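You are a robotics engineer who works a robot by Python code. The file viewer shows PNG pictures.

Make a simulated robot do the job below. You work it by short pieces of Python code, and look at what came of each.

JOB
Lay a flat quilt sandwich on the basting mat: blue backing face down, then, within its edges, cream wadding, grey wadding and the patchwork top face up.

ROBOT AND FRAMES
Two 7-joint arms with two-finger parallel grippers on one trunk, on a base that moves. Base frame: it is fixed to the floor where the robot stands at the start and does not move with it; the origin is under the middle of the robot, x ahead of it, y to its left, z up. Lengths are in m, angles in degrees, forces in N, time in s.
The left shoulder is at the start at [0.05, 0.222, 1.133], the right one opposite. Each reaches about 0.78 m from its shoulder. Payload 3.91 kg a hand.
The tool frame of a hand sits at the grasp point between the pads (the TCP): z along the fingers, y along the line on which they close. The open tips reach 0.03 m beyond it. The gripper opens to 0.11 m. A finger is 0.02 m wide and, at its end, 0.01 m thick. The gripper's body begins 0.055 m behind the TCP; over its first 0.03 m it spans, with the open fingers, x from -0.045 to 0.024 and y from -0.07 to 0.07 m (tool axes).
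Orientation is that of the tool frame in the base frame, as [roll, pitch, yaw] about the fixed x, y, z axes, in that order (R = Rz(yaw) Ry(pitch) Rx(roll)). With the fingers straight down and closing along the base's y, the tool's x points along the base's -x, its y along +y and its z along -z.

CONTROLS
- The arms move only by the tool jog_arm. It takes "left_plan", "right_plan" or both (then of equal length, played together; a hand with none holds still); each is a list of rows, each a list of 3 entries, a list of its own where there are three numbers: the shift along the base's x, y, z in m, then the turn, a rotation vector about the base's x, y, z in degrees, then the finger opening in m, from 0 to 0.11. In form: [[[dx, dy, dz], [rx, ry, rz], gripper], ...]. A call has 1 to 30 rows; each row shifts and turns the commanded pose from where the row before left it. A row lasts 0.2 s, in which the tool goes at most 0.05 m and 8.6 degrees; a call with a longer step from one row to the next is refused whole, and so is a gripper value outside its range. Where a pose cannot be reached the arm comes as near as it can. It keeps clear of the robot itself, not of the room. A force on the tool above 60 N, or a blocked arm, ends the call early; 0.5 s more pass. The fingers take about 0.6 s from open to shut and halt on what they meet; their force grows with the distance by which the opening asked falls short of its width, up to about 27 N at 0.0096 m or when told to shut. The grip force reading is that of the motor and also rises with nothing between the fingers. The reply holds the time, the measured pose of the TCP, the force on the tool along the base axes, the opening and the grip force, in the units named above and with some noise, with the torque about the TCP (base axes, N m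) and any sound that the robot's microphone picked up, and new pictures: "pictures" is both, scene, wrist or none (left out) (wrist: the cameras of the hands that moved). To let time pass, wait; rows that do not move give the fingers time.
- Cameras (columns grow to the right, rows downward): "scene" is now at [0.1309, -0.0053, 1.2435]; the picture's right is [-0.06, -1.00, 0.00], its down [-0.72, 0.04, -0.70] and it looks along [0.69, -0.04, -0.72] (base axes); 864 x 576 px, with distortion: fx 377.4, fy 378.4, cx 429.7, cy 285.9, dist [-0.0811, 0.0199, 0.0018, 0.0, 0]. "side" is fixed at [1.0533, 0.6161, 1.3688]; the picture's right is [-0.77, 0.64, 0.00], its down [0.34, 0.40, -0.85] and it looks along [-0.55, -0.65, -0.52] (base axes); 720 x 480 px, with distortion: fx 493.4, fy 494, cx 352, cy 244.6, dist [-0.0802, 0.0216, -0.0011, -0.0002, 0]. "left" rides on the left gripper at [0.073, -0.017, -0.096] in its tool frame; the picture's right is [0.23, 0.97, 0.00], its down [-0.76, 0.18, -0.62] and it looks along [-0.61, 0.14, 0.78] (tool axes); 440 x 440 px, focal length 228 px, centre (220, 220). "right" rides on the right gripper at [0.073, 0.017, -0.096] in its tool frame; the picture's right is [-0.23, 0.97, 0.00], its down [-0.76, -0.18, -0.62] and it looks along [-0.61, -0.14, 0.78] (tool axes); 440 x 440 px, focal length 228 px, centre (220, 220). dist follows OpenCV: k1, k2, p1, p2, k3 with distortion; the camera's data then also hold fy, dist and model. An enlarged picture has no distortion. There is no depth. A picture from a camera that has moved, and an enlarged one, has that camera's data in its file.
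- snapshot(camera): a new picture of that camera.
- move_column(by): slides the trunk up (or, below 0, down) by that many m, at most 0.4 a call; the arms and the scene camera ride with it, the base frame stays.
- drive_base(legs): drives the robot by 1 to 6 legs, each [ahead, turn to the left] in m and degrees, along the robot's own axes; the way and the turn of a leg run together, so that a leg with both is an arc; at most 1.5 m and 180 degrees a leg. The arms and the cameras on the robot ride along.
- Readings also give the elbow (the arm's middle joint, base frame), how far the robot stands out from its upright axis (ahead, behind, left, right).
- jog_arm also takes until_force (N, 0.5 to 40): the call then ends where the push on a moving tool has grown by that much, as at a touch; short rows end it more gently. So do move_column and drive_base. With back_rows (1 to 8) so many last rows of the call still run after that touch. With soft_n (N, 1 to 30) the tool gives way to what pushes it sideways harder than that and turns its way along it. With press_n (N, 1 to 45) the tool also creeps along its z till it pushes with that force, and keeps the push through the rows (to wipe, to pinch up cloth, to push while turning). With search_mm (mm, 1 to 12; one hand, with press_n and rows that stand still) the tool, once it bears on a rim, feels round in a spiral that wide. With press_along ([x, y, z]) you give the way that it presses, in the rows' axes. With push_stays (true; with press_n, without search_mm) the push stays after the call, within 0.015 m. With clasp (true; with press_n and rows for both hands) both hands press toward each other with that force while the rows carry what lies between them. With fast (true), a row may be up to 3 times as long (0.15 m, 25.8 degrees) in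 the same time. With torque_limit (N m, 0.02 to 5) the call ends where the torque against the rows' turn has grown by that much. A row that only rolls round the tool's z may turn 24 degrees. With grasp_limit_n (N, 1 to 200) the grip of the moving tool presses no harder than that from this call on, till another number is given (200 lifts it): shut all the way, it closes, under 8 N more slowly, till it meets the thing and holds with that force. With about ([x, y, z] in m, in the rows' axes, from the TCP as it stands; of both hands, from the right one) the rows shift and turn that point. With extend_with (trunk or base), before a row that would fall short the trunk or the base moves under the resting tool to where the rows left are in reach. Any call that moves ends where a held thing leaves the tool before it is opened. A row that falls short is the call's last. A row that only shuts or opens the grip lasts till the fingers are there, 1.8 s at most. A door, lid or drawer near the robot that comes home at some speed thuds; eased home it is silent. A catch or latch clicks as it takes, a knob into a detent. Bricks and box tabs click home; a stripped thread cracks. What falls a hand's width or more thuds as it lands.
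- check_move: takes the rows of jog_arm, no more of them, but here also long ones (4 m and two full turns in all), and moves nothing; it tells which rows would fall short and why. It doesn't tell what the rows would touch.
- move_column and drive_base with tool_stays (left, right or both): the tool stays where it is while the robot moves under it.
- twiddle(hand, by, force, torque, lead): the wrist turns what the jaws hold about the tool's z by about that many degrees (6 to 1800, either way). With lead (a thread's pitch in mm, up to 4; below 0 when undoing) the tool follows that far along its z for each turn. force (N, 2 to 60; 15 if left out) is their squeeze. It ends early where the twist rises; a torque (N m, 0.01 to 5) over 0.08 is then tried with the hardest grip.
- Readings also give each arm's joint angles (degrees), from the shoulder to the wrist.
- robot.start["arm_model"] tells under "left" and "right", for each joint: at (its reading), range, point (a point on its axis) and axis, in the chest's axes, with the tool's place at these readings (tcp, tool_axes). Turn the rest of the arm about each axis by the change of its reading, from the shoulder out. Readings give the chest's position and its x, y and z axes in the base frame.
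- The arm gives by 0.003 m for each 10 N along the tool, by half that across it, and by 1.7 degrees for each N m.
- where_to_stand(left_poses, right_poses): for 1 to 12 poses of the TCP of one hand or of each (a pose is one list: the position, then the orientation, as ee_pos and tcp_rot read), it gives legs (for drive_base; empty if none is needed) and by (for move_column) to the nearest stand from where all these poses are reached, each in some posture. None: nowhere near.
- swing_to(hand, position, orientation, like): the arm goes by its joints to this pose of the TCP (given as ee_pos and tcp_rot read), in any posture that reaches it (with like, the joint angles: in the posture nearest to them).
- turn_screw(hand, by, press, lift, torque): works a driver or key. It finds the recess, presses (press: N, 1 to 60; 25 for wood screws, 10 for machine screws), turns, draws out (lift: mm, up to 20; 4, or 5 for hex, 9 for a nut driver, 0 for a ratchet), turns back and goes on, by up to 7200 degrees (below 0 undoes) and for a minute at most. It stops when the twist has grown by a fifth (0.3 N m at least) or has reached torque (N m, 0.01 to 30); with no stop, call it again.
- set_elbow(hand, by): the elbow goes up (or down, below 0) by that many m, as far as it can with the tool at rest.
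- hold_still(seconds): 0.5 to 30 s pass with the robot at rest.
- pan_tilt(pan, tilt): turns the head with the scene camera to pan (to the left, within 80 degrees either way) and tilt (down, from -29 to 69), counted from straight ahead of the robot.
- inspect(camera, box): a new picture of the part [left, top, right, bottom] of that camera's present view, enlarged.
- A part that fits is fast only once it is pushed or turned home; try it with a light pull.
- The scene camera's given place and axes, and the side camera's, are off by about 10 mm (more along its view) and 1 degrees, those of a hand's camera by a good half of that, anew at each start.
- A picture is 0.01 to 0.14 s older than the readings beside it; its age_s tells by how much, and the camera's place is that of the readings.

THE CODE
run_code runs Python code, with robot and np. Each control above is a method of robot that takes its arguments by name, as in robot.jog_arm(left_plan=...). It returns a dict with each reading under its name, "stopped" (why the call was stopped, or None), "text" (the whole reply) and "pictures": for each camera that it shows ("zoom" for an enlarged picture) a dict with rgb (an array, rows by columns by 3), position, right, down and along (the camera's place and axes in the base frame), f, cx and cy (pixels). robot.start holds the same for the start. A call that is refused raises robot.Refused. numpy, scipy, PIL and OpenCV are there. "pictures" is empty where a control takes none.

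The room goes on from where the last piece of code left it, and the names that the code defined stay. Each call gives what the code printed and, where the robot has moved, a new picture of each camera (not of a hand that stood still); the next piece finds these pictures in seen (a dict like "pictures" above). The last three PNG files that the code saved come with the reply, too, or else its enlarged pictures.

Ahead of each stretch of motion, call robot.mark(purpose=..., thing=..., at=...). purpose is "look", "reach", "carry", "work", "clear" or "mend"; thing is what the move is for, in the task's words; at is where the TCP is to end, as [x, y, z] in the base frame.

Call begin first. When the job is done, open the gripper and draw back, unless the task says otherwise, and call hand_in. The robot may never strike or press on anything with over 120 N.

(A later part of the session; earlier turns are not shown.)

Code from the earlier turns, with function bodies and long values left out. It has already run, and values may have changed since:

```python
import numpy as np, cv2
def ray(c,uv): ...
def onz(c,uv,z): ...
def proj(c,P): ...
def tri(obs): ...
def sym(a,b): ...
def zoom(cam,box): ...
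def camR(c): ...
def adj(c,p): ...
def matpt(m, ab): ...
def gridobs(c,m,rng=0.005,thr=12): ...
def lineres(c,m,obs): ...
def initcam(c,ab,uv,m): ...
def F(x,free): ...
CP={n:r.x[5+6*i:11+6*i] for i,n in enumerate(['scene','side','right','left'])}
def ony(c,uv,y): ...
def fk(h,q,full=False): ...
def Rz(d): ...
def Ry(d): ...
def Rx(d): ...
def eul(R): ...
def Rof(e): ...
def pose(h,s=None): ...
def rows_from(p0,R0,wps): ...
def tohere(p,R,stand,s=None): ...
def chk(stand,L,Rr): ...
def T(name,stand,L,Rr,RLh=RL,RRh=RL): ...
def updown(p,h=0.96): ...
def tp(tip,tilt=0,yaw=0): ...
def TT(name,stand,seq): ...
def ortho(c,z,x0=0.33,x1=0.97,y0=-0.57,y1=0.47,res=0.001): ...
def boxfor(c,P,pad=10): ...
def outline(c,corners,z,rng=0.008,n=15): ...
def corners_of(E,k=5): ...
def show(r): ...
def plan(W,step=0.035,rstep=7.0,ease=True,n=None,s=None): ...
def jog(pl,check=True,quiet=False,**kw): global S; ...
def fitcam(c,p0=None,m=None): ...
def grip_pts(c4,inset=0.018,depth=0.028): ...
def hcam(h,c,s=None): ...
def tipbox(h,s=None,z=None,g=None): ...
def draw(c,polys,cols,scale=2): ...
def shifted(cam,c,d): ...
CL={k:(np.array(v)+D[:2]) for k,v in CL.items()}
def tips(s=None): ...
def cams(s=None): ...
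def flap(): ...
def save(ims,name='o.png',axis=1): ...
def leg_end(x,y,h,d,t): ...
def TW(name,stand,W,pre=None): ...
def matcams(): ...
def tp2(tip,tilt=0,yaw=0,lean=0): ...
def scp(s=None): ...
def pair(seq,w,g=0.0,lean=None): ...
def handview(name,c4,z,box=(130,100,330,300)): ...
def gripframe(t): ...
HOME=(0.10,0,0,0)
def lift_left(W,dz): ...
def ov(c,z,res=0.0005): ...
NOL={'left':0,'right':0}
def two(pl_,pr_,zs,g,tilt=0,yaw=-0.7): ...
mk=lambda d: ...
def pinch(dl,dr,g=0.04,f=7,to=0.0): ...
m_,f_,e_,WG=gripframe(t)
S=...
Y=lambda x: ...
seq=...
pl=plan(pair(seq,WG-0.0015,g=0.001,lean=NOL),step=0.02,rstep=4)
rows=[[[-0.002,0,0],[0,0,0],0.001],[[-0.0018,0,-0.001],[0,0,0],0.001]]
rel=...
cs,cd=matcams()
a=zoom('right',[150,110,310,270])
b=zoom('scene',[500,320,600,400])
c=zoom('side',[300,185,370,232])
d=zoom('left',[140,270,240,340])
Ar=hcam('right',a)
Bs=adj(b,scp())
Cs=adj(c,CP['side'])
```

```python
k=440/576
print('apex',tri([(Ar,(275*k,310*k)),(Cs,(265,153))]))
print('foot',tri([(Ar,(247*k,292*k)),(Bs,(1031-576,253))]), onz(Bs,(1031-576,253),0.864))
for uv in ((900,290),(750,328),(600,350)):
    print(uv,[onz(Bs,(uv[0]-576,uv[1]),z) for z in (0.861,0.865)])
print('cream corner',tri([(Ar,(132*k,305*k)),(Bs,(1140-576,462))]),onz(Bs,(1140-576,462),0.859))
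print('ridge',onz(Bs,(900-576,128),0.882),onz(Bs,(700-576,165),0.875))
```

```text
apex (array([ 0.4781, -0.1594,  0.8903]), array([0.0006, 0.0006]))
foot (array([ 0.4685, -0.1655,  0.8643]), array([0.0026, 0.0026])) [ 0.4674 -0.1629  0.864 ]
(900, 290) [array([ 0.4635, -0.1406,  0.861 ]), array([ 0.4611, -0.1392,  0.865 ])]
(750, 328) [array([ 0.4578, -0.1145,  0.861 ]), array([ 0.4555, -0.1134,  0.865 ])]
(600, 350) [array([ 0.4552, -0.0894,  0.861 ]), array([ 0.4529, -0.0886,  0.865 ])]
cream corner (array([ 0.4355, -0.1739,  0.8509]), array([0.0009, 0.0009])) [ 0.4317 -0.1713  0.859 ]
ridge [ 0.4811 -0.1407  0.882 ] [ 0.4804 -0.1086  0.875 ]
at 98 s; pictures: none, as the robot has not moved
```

```python
Rr=[(0.474,-0.150,0.903),(0.474,-0.151,0.890),(0.481,-0.151,0.882),(0.483,-0.151,0.875),(0.478,-0.151,0.870)]
Ll=[(0.481,0.042,0.905),(0.477,0.044,0.895),(0.475,0.045,0.887),(0.474,0.045,0.880),(0.474,0.045,0.874)]
W={'left':[(*tp2(p,0,-1.2,0),0.0) for p in Ll],'right':[(*tp2(p,0,-1.2,0),0.0) for p in Rr]}
pl=plan(W,step=0.006);print(len(pl['left_plan']),[round(r_[2],3) for r_ in pl['right_plan']])
robot.mark(purpose='mend',thing='grey wadding',at=[0.471,-0.151,0.89])
r=jog(pl); print(tips())
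a=zoom('right',[130,90,310,270]);b=zoom('scene',[490,320,600,410]);c=zoom('side',[300,185,370,232]);save([a,b,c],'g1.png')
```

```text
12 [0.043, 0.027, 0.008, 0.0, 0.0, 0.0, 0.0, 0.0, 0.0, 0.0, 0.0, 0.0]
left pos [0.4745, 0.0471, 0.9024] rot [-180.0, 0.0, 88.8] F [-0.2, 0.8, -1.1] M [0.01, 0.0, -0.01] gap 0.0001 grip 21.2 q [79.1, 24.8, -85.8, 109.0, 80.5, -92.7, -7.7]
right pos [0.4795, -0.1533, 0.9001] rot [-179.9, -0.2, 88.7] F [-0.3, 0.8, 0.3] M [0.0, 0.04, 0.0] gap 0.0 grip 21.1 q [98.3, 44.2, -108.3, 116.9, -90.1, 75.9, -16.9]
stopped None base [0.0975, 0.0005, 0.3] chest [0.0973, 0.0007, 1.1317] t 100.4
{'left': array([0.4745, 0.0471, 0.8724]), 'right': array([ 0.4795, -0.1532,  0.8701])}
at 100 s; pictures: scene, right, left, side, g1.png
```

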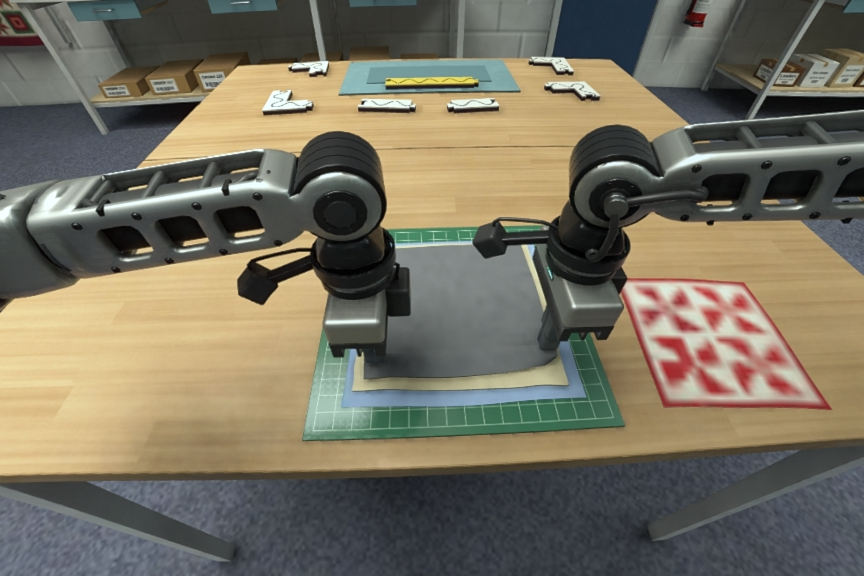

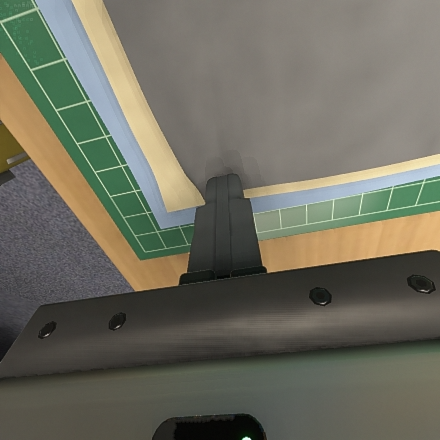

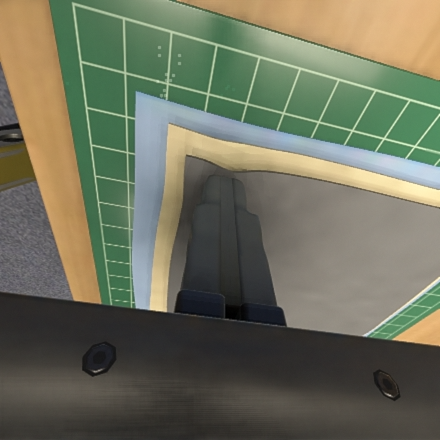

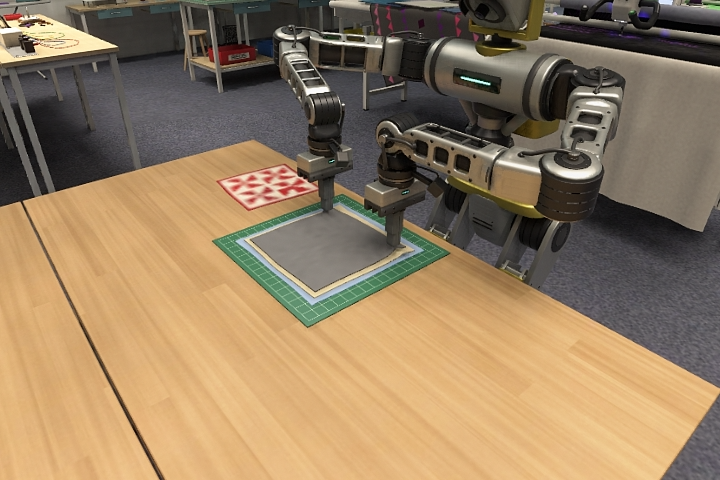

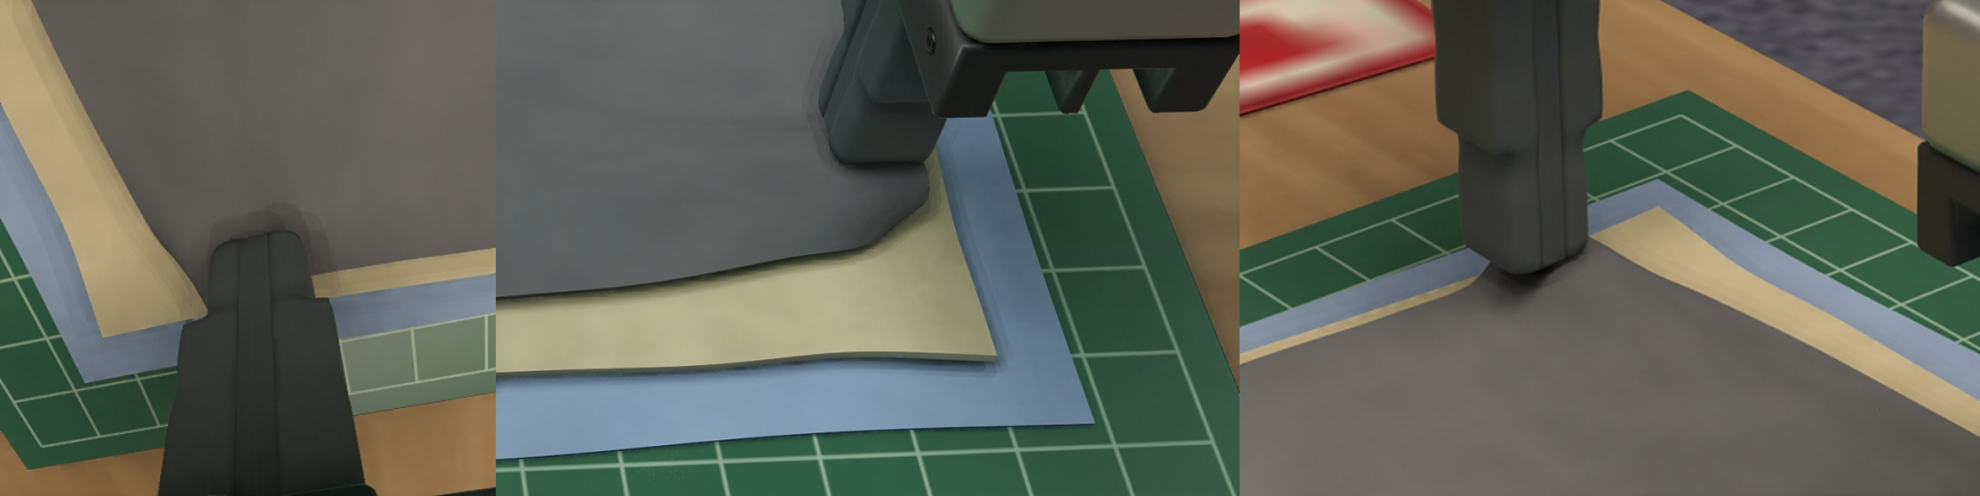

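```python
a=zoom('right',[165,150,245,230]);b=zoom('scene',[510,335,580,382]);d=zoom('left',[130,270,230,340])
save([a,b],'g1.png');save([d],'g2.png')
Bs=adj(b,scp())
```

```text
at 100 s; pictures: g1.png, g2.png
```

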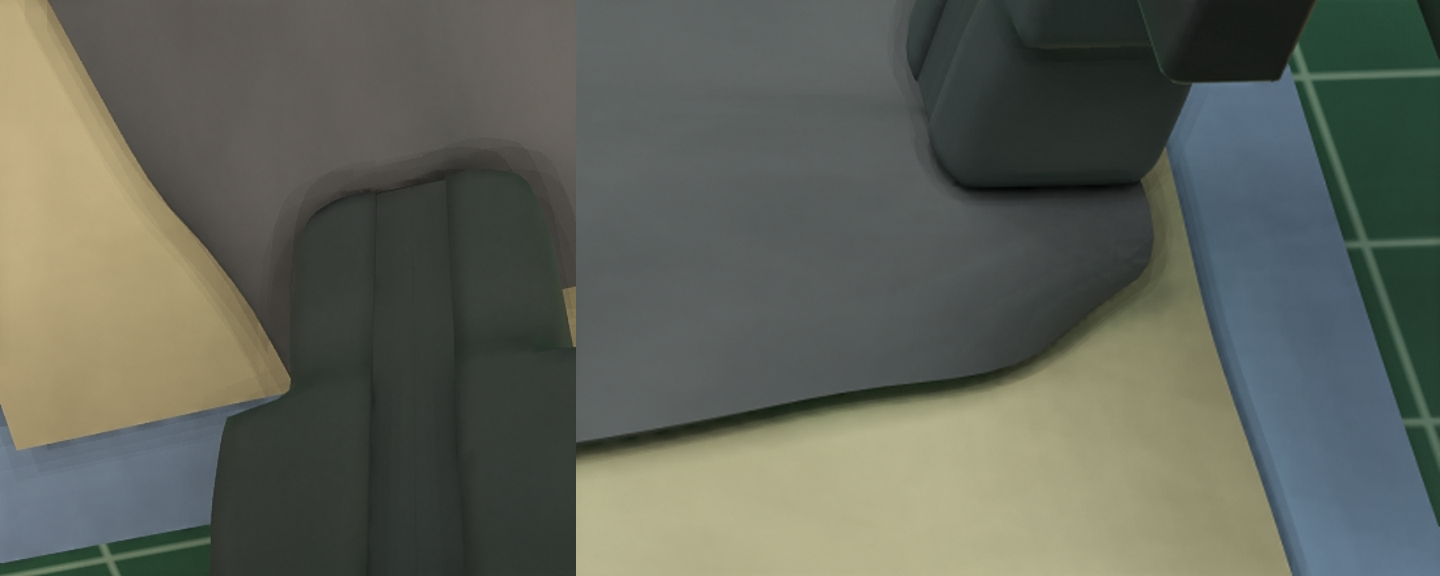

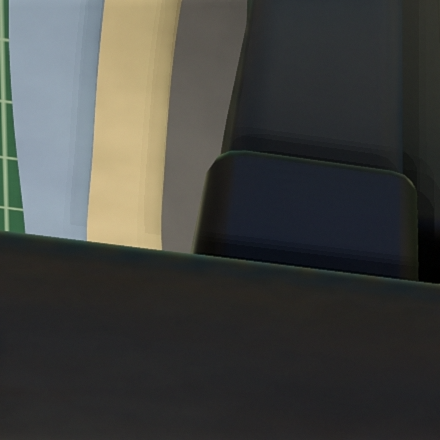

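```python
Rr=[((0.484,-0.153,0.874),0.0),((0.484,-0.153,0.883),0.0),((0.481,-0.152,0.896),0.0),((0.480,-0.151,0.901),0.04)]
W={'right':[(*tp2(p,0,-1.2,0),g) for p,g in Rr]}
pl=plan(W,step=0.007);print(len(pl['right_plan']),[round(r_[2],3) for r_ in pl['right_plan']])
robot.mark(purpose='mend',thing='grey wadding',at=[0.48,-0.151,0.931])
r=jog(pl,quiet=True); print(tips())
a=zoom('right',[150,110,310,270]);b=zoom('scene',[490,320,600,410]);c=zoom('side',[300,185,370,232]);save([a,b],'g1.png');save([c],'g2.png')
Ar=hcam('right',a);Bs=adj(b,scp());Cs=adj(c,CP['side'])
```

```text
8 [0.0, 0.0, 0.0, 0.0, 0.0, 0.0, 0.027, 0.04]
{'left': array([0.4747, 0.047 , 0.8728]), 'right': array([ 0.481 , -0.1515,  0.9008])}
at 102 s; pictures: scene, right, side, g1.png, g2.png
```

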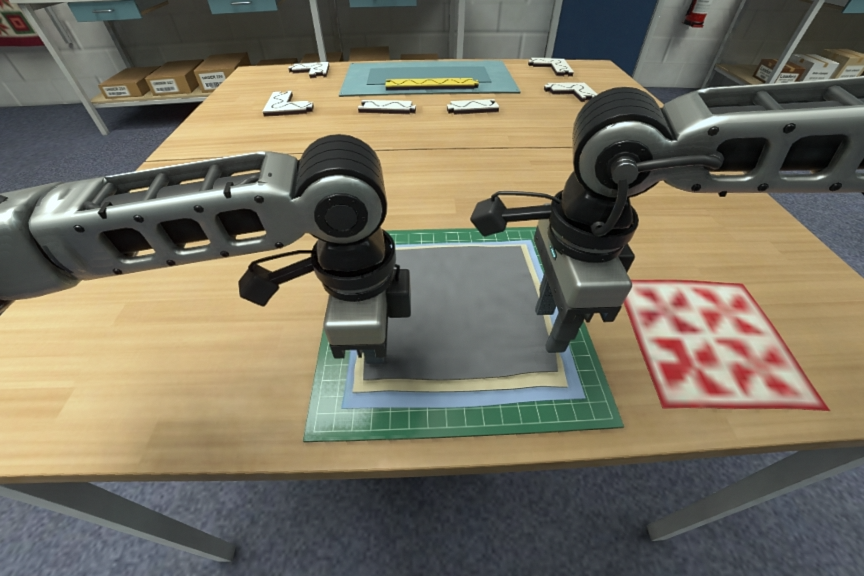

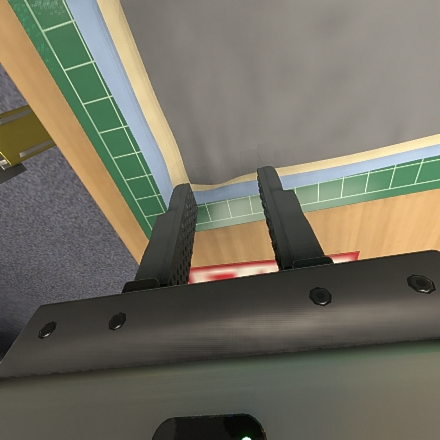

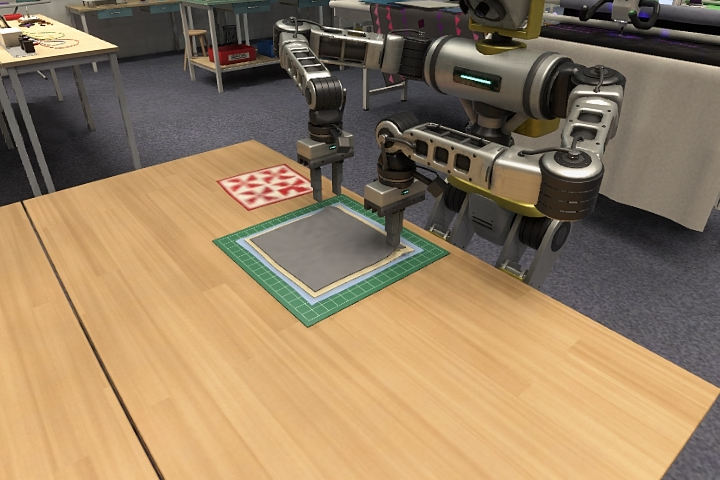

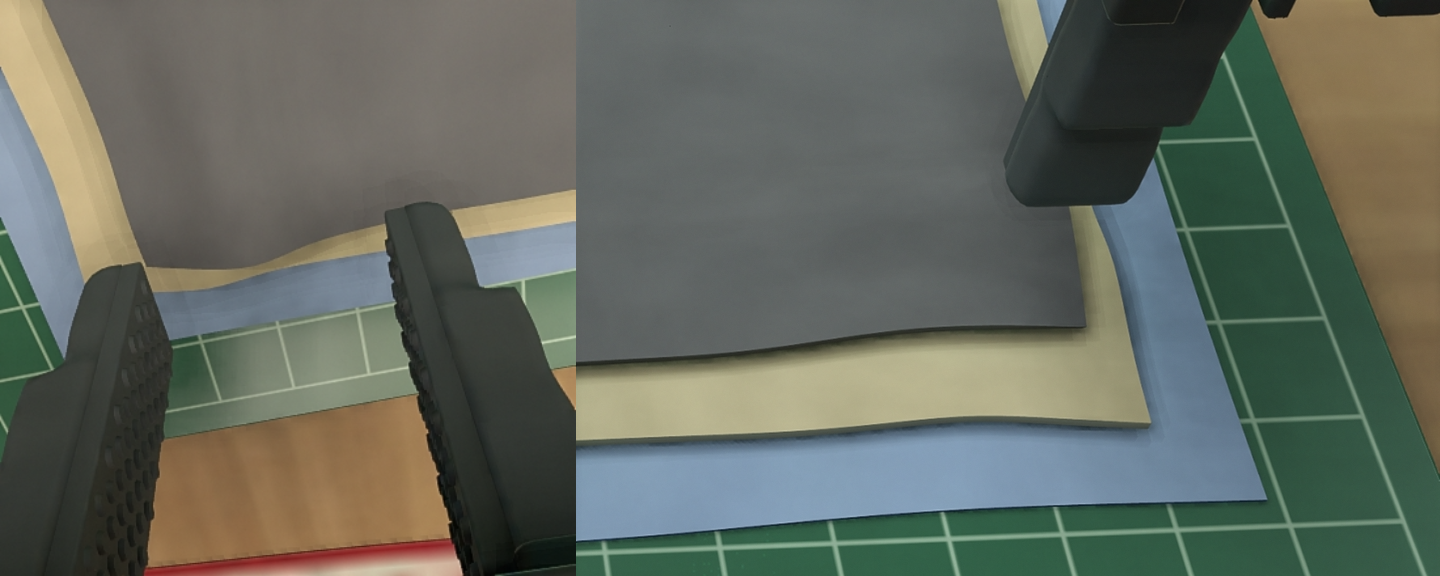

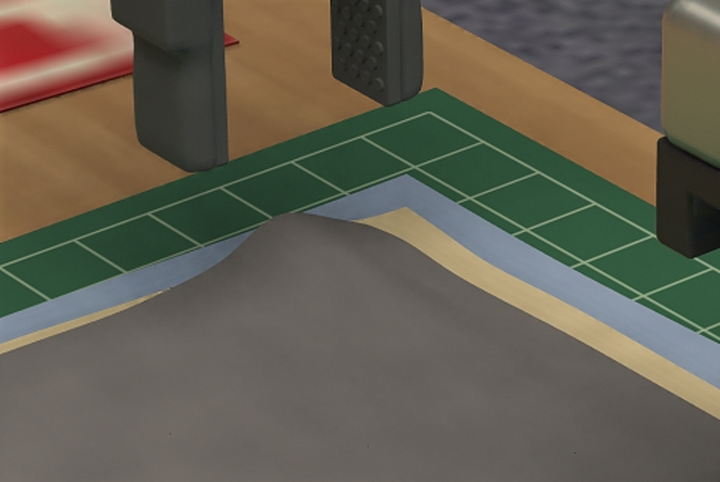

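```python
k=440/576
ap,res=tri([(Ar,(225*k,270*k)),(Cs,(295,212))]);print('apex',ap,res)
print('corner',tri([(Ar,(146*k,266*k)),(Bs,(1085-576,326))]))
o,d=ray(Cs,(295,212)); print(o+d*(-0.163-o[1])/d[1])
W={'right':[(*tp2((0.470,-0.151,0.886),0,-1.2,0),0.0),(*tp2((0.467,-0.152,0.874),0,-1.2,0),0.0)]}
pl=plan(W,step=0.01);print([round(r_[2],3) for r_ in pl['right_plan']])
for i,r_ in enumerate(pl['right_plan']): r_[2]=max(0,0.04-0.02*(i+1))
robot.mark(purpose='work',thing='grey wadding',at=[0.467,-0.152,0.889])
r=jog(pl,quiet=True); print(tips())
mk=lambda d:[[list(d),[0,0,0],0.0]]+[[[0,0,0],[0,0,0],0.0]]*14
r=jog({'left_plan':mk([-0.001,0.0,-0.005]),'right_plan':mk([0,0,-0.006])},check=False,press_n=15); print(tips())
a=zoom('side',[345,210,435,280]);b=zoom('scene',[490,320,600,410]);c=zoom('side',[300,185,370,232]);save([a,b,c],'g1.png')
```

```text
apex [ 0.4678 -0.1625  0.8715] [0.001 0.001]
corner (array([ 0.4481, -0.1621,  0.8628]), array([0.001, 0.001]))
[ 0.4685 -0.163   0.8719]
[0.034, 0.021, 0.006, 0.0, 0.0, 0.0]
{'left': array([0.4748, 0.0471, 0.8727]), 'right': array([ 0.4668, -0.1506,  0.8759])}
left pos [0.4728, 0.0465, 0.8875] rot [179.7, 0.2, 88.9] F [-0.5, 2.8, 15.3] M [0.0, 0.0, 0.0] gap 0.0001 grip 20.9 q [77.2, 24.8, -87.1, 108.6, 77.9, -91.1, -7.9]
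right pos [0.4664, -0.1519, 0.8874] rot [179.5, -0.1, 88.9] F [-0.8, -1.1, 15.6] M [0.04, 0.04, 0.01] gap 0.0001 grip 21.2 q [96.4, 44.3, -109.5, 119.4, -93.8, 74.4, -14.0]
stopped None base [0.0975, 0.0005, 0.3] chest [0.095, 0.001, 1.1356] t 106.9
{'left': array([0.473 , 0.0464, 0.8575]), 'right': array([ 0.4667, -0.1519,  0.8574])}
at 107 s; pictures: scene, right, left, side, g1.png
```

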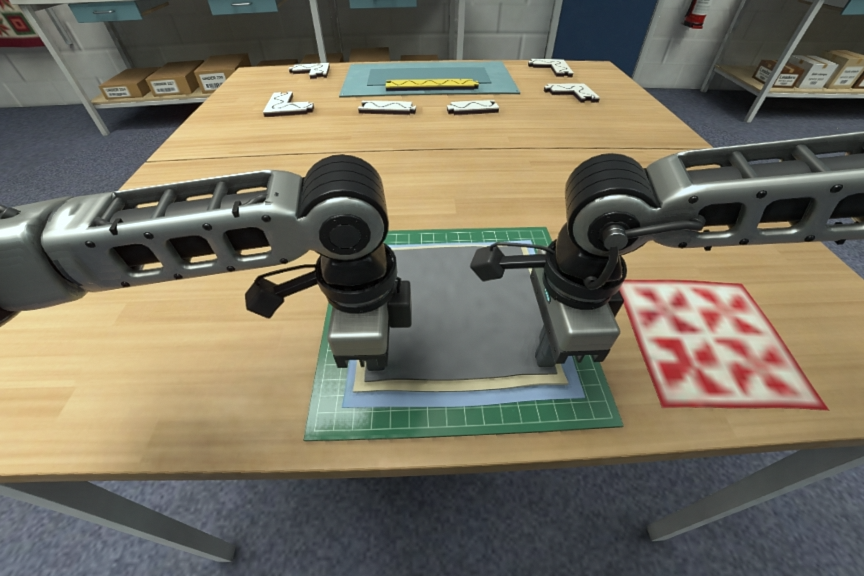

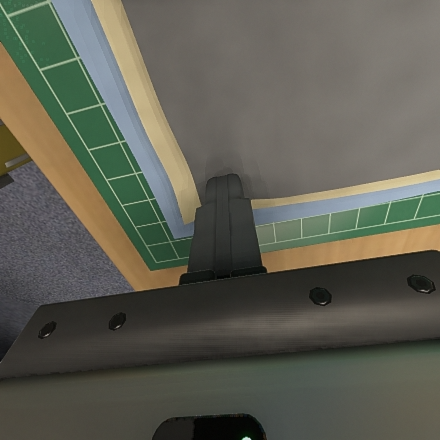

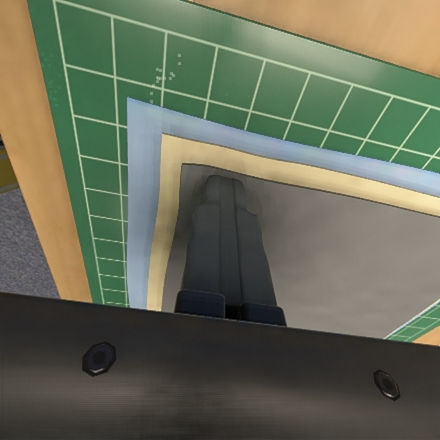

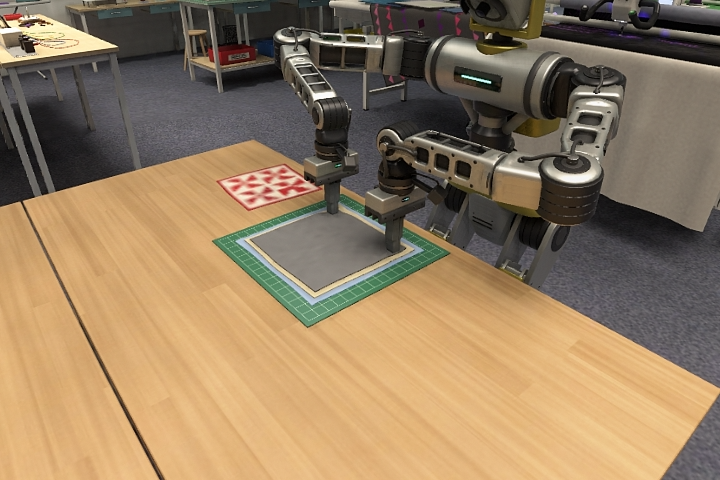

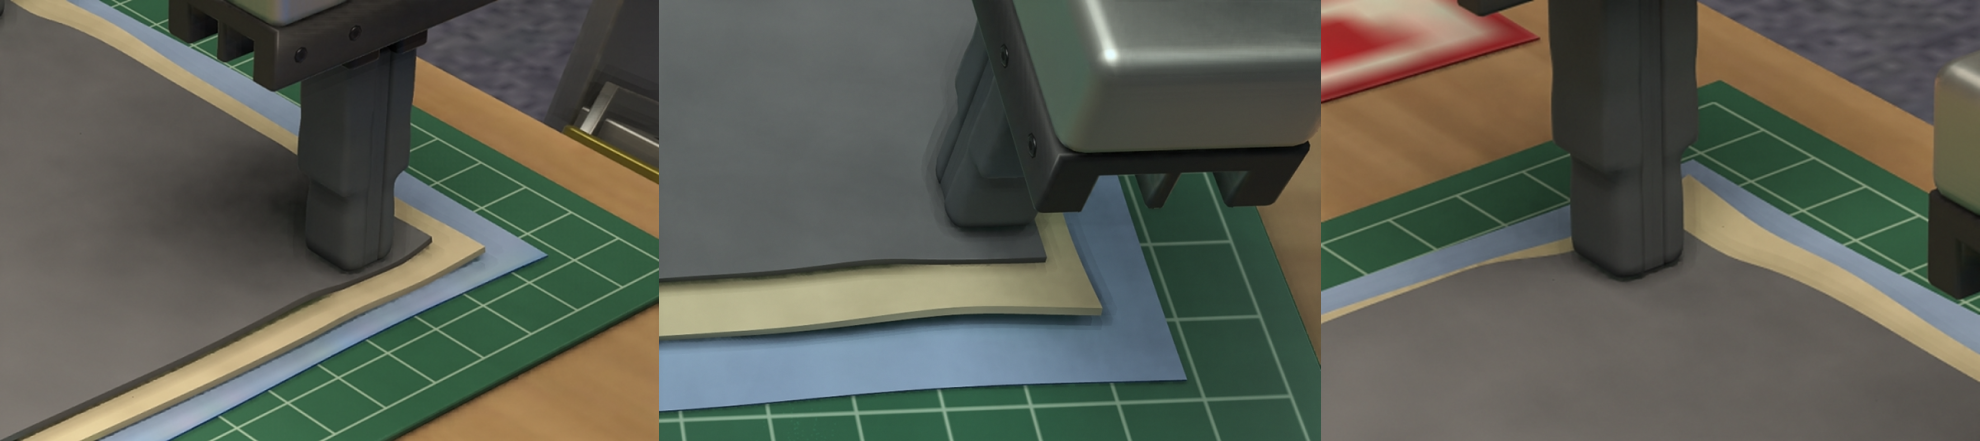

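```python
def far_pts(c4,inset=0.018,depth=0.027):
    c4=np.array(c4);fr,fl=c4[2],c4[3];e=(fl-fr)/np.linalg.norm(fl-fr);f=np.array([e[1],-e[0]])
    return fl-e*inset-f*depth,fr+e*inset-f*depth,np.degrees(np.arctan2(f[1],f[0]))
ta,tb,ty=far_pts(CL['top'],inset=0.017); tm=(ta+tb)/2; wt=np.linalg.norm(ta-tb); print(ta,tb,ty,wt)
up=pair([(0.5,-0.055,0.93,0,0)],0.19,lean=NOL)
for leg in ([0,-25],[0,-30],[0.03,-20],[0.03,-25],[0.05,-20],[0.06,-18],[0.07,-18],[0.08,-15],[0.08,-18]):
    st=(*leg_end(*S['robot x, y, heading'],*leg),0)
    TW(str(leg),st,pair([(*tm,0.92,0,ty),(*tm,0.851,0,ty),(tm[0]-0.03,tm[1],0.95,0,ty),(tm[0]-.05,tm[1]+0.03,1.04,8,ty)],wt,lean=NOL),up)
TW('lay',HOME,pair([(0.46,-0.054,1.045,8,-1.2),(0.47,-0.054,1.01,8,-1.2),(0.55,-0.054,0.94,8,-1.2),(0.61,-0.054,0.88,20,-1.2),(0.615,-0.054,0.862,0,-1.2),(0.64,-0.054,0.862,0,-1.2)],wt,lean=NOL),up)
```

```text
[ 0.5704 -0.3063] [ 0.5544 -0.471 ] -5.553368172999177 0.1654360549148523
[0, -25] [  0.098   0.    -24.7     0.   ] -> left hand would fall short: row 2, 3 (row 2: joint 2 at its end (1 is at the shoulder); short by 0.005 m and 0.0 degrees; another posture of the arm reaches the last pose; with extend_with the robot looks for a place from which the rows are in reach)
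[0, -30] [  0.098   0.    -29.7     0.   ] -> every row is in reach
[0.03, -20] [  0.127  -0.005 -19.7     0.   ] -> left hand would fall short: row 2, 3, 4 (row 2: joint 2 at its end (1 is at the shoulder); short by 0.011 m and 1.0 degrees; another posture of the arm reaches the last pose; with extend_with the robot looks for a place from which the rows are in reach)
[0.03, -25] [  0.127  -0.006 -24.7     0.   ] -> every row is in reach
[0.05, -20] [  0.147  -0.008 -19.7     0.   ] -> left hand would fall short: row 3 (row 3: joint 2 at its end (1 is at the shoulder); short by 0.019 m and 0.0 degrees; another posture of the arm reaches the last pose; with extend_with the robot looks for a place from which the rows are in reach)
[0.06, -18] [  0.157  -0.009 -17.7     0.   ] -> left hand would fall short: row 2, 3, 4 (row 2: joint 2 at its end (1 is at the shoulder); short by 0.008 m and 0.0 degrees; the last pose is in reach with the trunk moved by -0.05 m; with extend_with the robot looks for a place from which the rows are in reac
[0.07, -18] [  0.166  -0.01  -17.7     0.   ] -> left hand would fall short: row 2, 3 (row 2: joint 2 at its end (1 is at the shoulder); short by 0.003 m and 0.0 degrees; the last pose is in reach with the trunk moved by -0.05 m; with extend_with the robot looks for a place from which the rows are in reach)
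[0.08, -15] [  0.177  -0.009 -14.7     0.   ] -> left hand would fall short: row 2, 3, 4 (row 2: joint 2 at its end (1 is at the shoulder); short by 0.019 m and 1.0 degrees; no clear posture reaches the last pose from here; it does with the base 0.1 m ahead and 0.0 to the left; with extend_with the robot loo
[0.08, -18] [  0.176  -0.012 -17.7     0.   ] -> every row is in reach
lay [0.1 0.  0.  0. ] -> every row is in reach
at 107 s; pictures: scene, side
```

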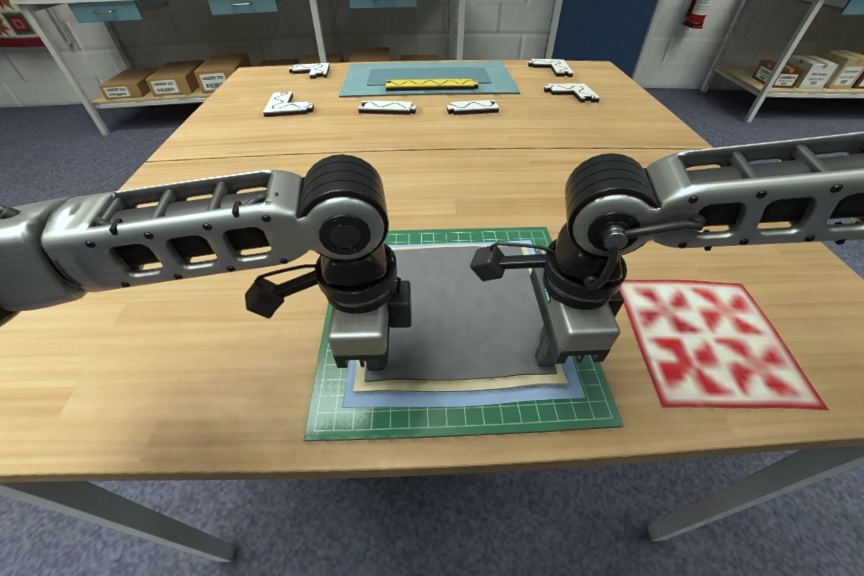

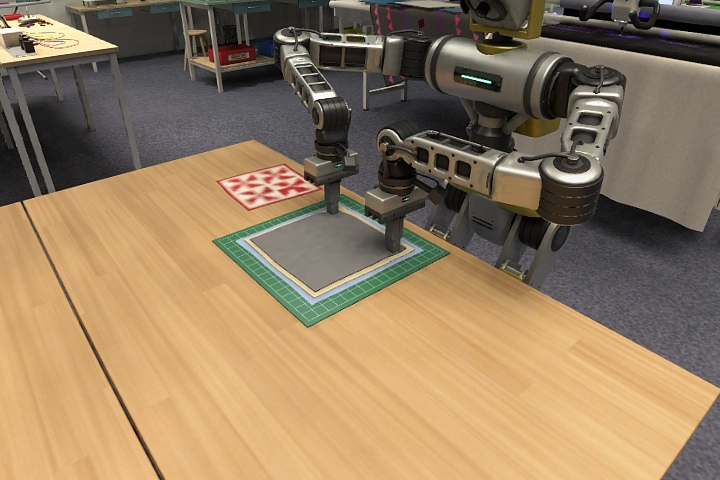

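```python
LEG=[0.045,-26]
st=(*leg_end(*S['robot x, y, heading'],*LEG),0); print(st)
TW('chk',st,pair([(*tm,0.92,0,ty),(*tm,0.851,0,ty),(tm[0]-0.03,tm[1],0.95,0,ty),(tm[0]-.05,tm[1]+0.03,1.04,8,ty)],wt,lean=NOL),up)
GT=0.036
Wt=pair([(*tm,0.915,0,ty,GT)],wt,lean=NOL)
W={h:[(pose(h)[0]+[0,0,0.025],pose(h)[1],0.0),(*tohere(Wt[h][0][0],Wt[h][0][1],st),GT)] for h in Wt}
pl=plan(W,step=0.028,rstep=5);print(len(pl['left_plan']))
robot.mark(purpose='reach',thing='patchwork top',at=[float(ta[0]),float(ta[1]),0.945])
r=jog(pl)
a=zoom('side',[345,210,435,280]);c=zoom('side',[300,185,370,232]);save([a,c],'g1.png')
```

```text
(np.float64(0.1410233664062248), np.float64(-0.009308414232430683), -25.7, 0)
chk [  0.141  -0.009 -25.7     0.   ] -> every row is in reach
12
left pos [0.6129, -0.077, 0.94] rot [-179.7, -0.1, 110.4] F [0.2, 0.1, -0.8] M [0.01, -0.03, 0.0] gap 0.0358 grip 0.1 q [85.5, -10.7, -81.6, 45.8, 80.7, -93.6, -13.8]
right pos [0.6722, -0.2333, 0.9395] rot [-179.4, -0.1, 110.4] F [-0.1, -0.6, 0.5] M [0.02, 0.0, 0.0] gap 0.0388 grip 0.1 q [94.9, 30.8, -101.1, 61.2, -82.1, 85.2, -80.9]
stopped None base [0.0975, 0.0005, 0.3] chest [0.0989, 0.0002, 1.1356] t 110.0
at 110 s; pictures: scene, right, left, side, g1.png
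```

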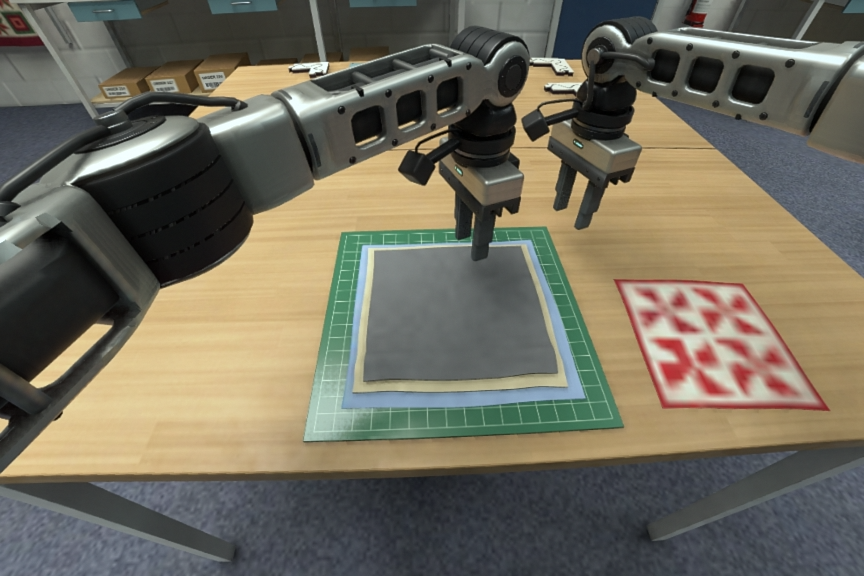

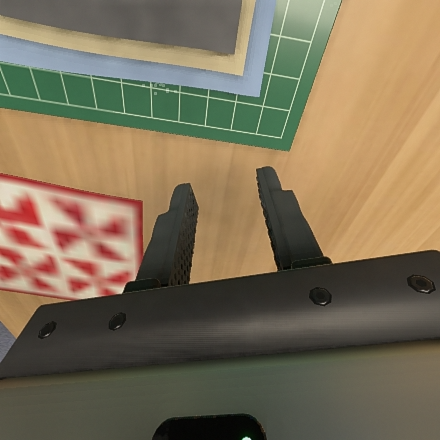

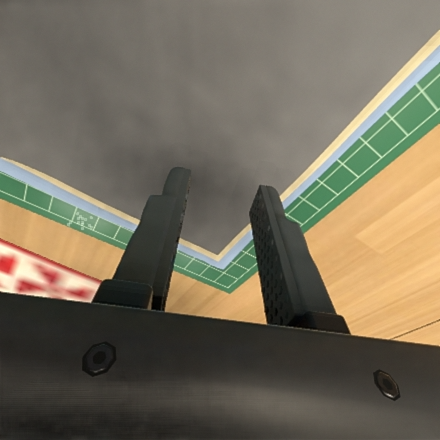

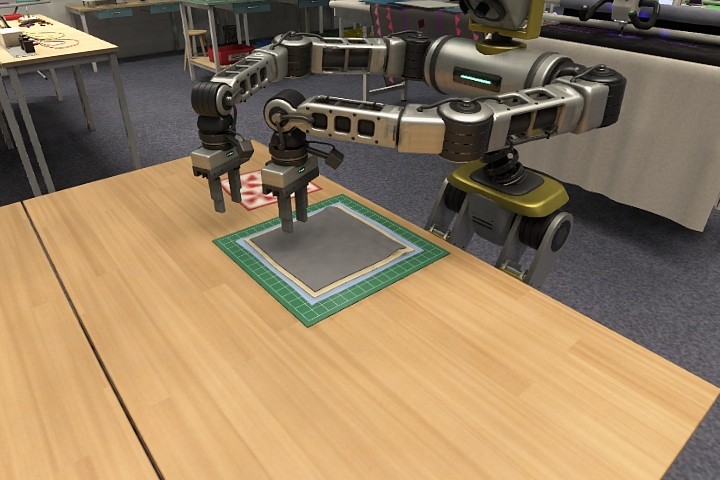

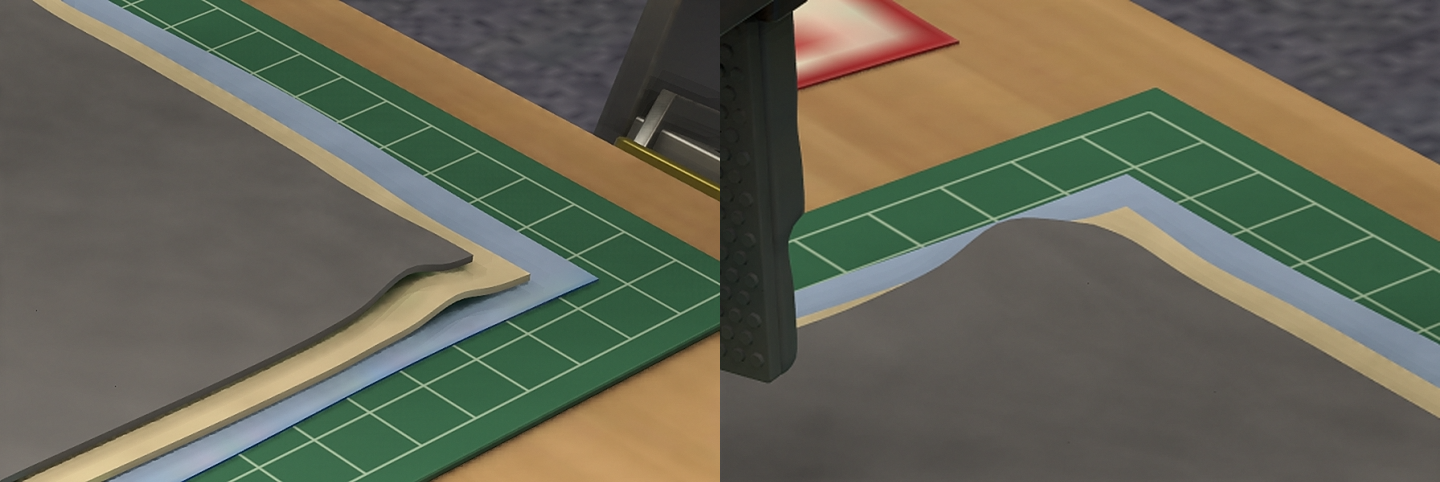

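```python
cs,cd=matcams(); GRY=adj(cs,scp()); save([ov(GRY,0.8615)],'c2.png')
robot.mark(purpose='reach',thing='patchwork top',at=[float(ta[0]),float(ta[1]),0.882])
S=robot.drive_base(legs=[LEG]); print(S['stopped'],S['robot x, y, heading'],tips())
pl=plan(pair([(*tm,0.864,0,ty)],wt,g=GT,lean=NOL),step=0.02);print(len(pl['left_plan']))
r=jog(pl)
if r: print(tips()); handview('h1.png',CL['top'],0.852)
```

```text
None [0.1442, -0.0087, -25.7] {'left': array([ 0.5712, -0.3056,  0.9102]), 'right': array([ 0.5549, -0.4683,  0.91  ])}
5
left pos [0.5698, -0.3071, 0.8932] rot [179.9, 0.1, 84.3] F [0.2, -0.5, -0.6] M [0.01, -0.01, -0.05] gap 0.0358 grip 0.0 q [80.6, -11.3, -83.4, 44.5, 77.5, -89.2, -14.5]
right pos [0.5546, -0.4713, 0.8943] rot [-179.8, 0.2, 84.5] F [0.3, -0.2, -0.4] M [0.0, -0.04, -0.01] gap 0.0364 grip 0.1 q [90.3, 31.0, -102.0, 61.1, -84.2, 80.1, -80.8]
stopped None base [0.1443, -0.0087, -25.7] chest [0.1416, -0.0095, 1.137] t 113.2
{'left': array([ 0.5698, -0.3072,  0.8632]), 'right': array([ 0.5545, -0.4714,  0.8643])}
at 113 s; pictures: scene, right, left, side, c2.png, h1.png
```

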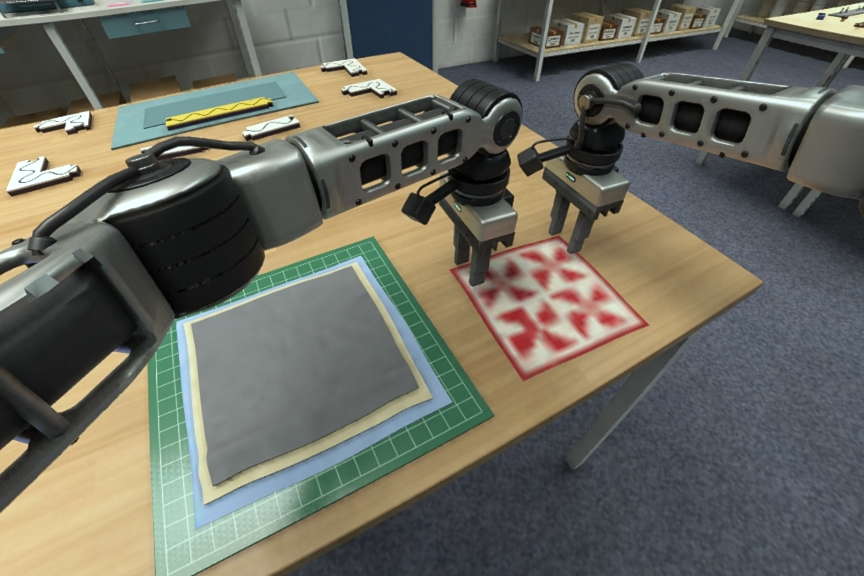

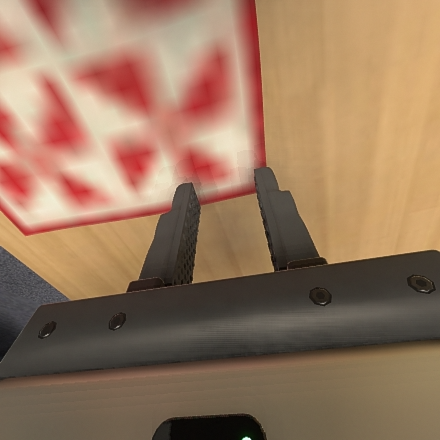

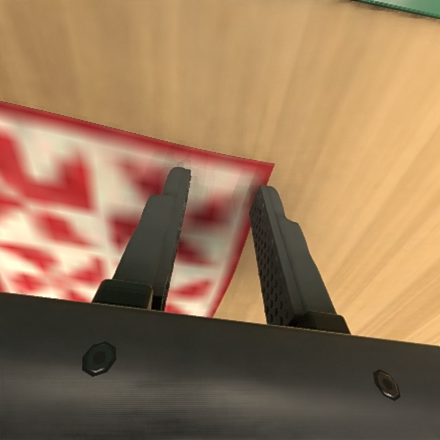

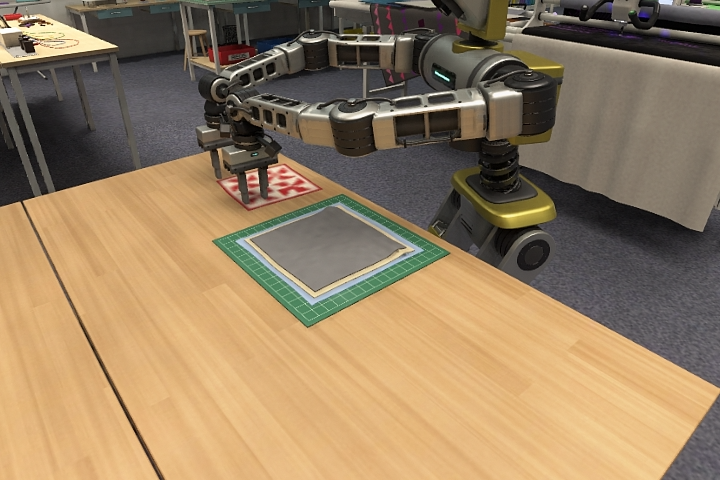

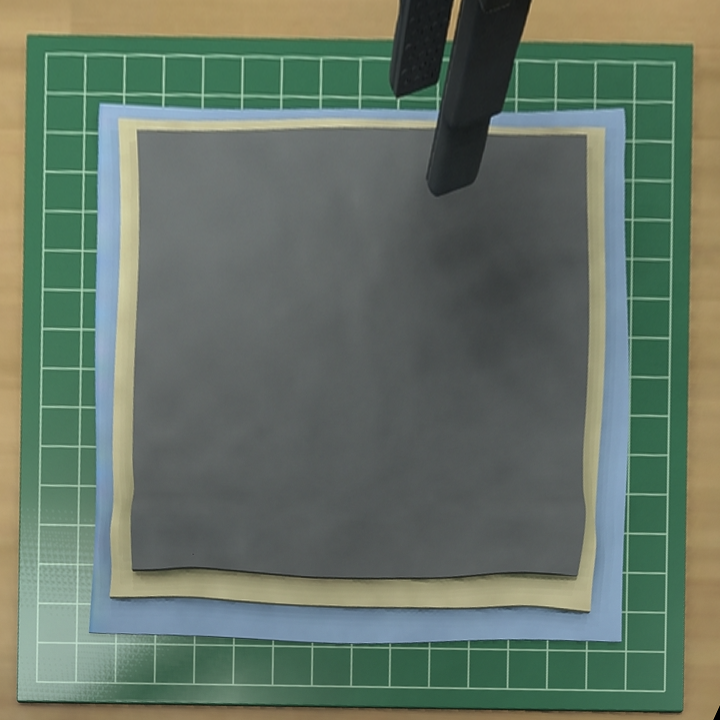

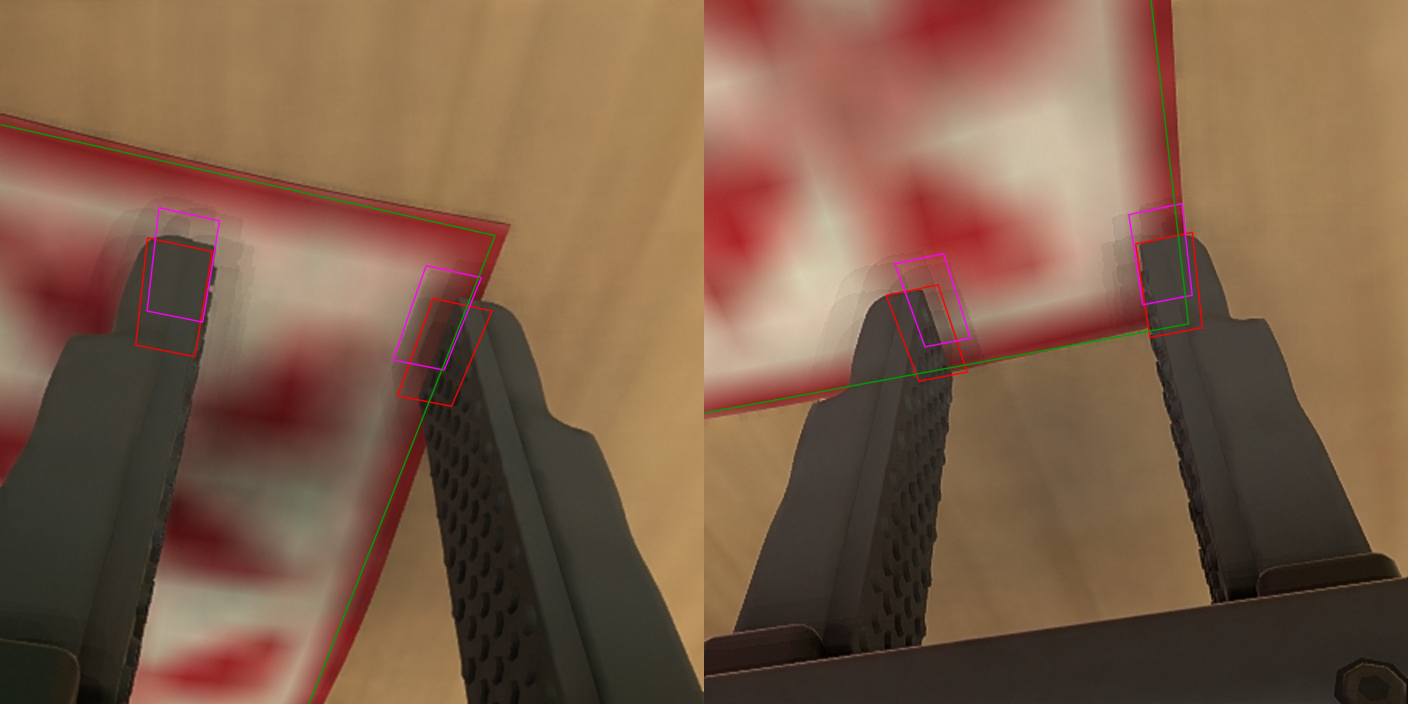

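```python
r=pinch([-0.003,0.0,-0.007],[-0.003,0.0005,-0.008],g=GT,f=6,to=0.0); print(tips())
save([zoom('left',[140,100,320,280]),zoom('right',[140,100,320,280]),zoom('scene',[430,210,670,390])],'p1.png')
zc_=adj(zoom('scene',[430,210,670,390]),scp()); zs=adj(zoom('side',[200,150,335,230]),CP['side'])
t=tips(); m_,f_,e_,WT=gripframe(t); ywt=np.degrees(np.arctan2(f_[1],f_[0])); print(m_,ywt,WT,t)
for c in (zc_,zs):
    E=outline(c,CL['top']+np.array([[0.016,-0.0015]]*4),0.8522,rng=0.005)
    for nm,e in list(zip(('near','right','far','left'),E)):
        if nm!='far': print(nm,np.round(np.c_[(e-m_)@f_,(e-m_)@e_][::2].T,4).tolist())
```

```text
left pos [0.5673, -0.3075, 0.881] rot [179.6, 0.1, 84.2] F [0.3, 0.1, 6.0] M [0.03, -0.02, 0.0] gap 0.0021 grip 27.0 q [79.3, -11.6, -83.8, 44.3, 76.4, -88.1, -14.4]
right pos [0.5498, -0.4691, 0.8809] rot [179.9, 0.3, 84.5] F [-2.1, 0.5, 6.3] M [0.04, 0.09, -0.03] gap 0.002 grip 26.4 q [89.0, 31.3, -102.1, 61.8, -84.9, 78.5, -80.3]
stopped None base [0.1443, -0.0087, -25.7] chest [0.1416, -0.0083, 1.1364] t 116.0
{'left': array([ 0.5675, -0.3076,  0.851 ]), 'right': array([ 0.5498, -0.4693,  0.8509])}
[ 0.5587 -0.3884] -6.235391650329307 0.16265034764606862 {'left': array([ 0.5675, -0.3076,  0.851 ]), 'right': array([ 0.5498, -0.4693,  0.8509])}
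near [[-0.1578, -0.1565, -0.1554, -0.1545, -0.1528, -0.151, -0.15, -0.1495], [0.0885, 0.0629, 0.0373, 0.0117, -0.0139, -0.0394, -0.065, -0.0906]]
right [[-0.1411, -0.1156, -0.09, -0.0644, -0.0388, -0.0132, 0.0124, 0.038], [-0.1051, -0.1042, -0.1038, -0.1036, -0.103, -0.1018, -0.0998, -0.1007]]
left [[0.0357, 0.0101, -0.0155, -0.041, -0.0666, -0.0922, -0.1177, -0.1433], [0.099, 0.0999, 0.098, 0.0981, 0.0977, 0.0969, 0.0956, 0.0942]]
near [[-0.1565, -0.1544, -0.1532, -0.1522, -0.1508, -0.149, -0.1478, -0.1474], [0.0885, 0.0629, 0.0373, 0.0117, -0.0139, -0.0394, -0.065, -0.0906]]
right [[-0.1412, -0.1156, -0.09, -0.0644, -0.0388, -0.0132, 0.0124, 0.038], [-0.101, -0.1008, -0.103, -0.0988, -0.1028, -0.1022, -0.1003, -0.1019]]
left [[0.0357, 0.0101, -0.0155, -0.041, -0.0666, -0.0922, -0.1177, -0.1433], [0.0971, 0.1007, 0.0961, 0.0988, 0.0985, 0.0977, 0.0964, 0.0948]]
at 116 s; pictures: scene, right, left, side, p1.png
```

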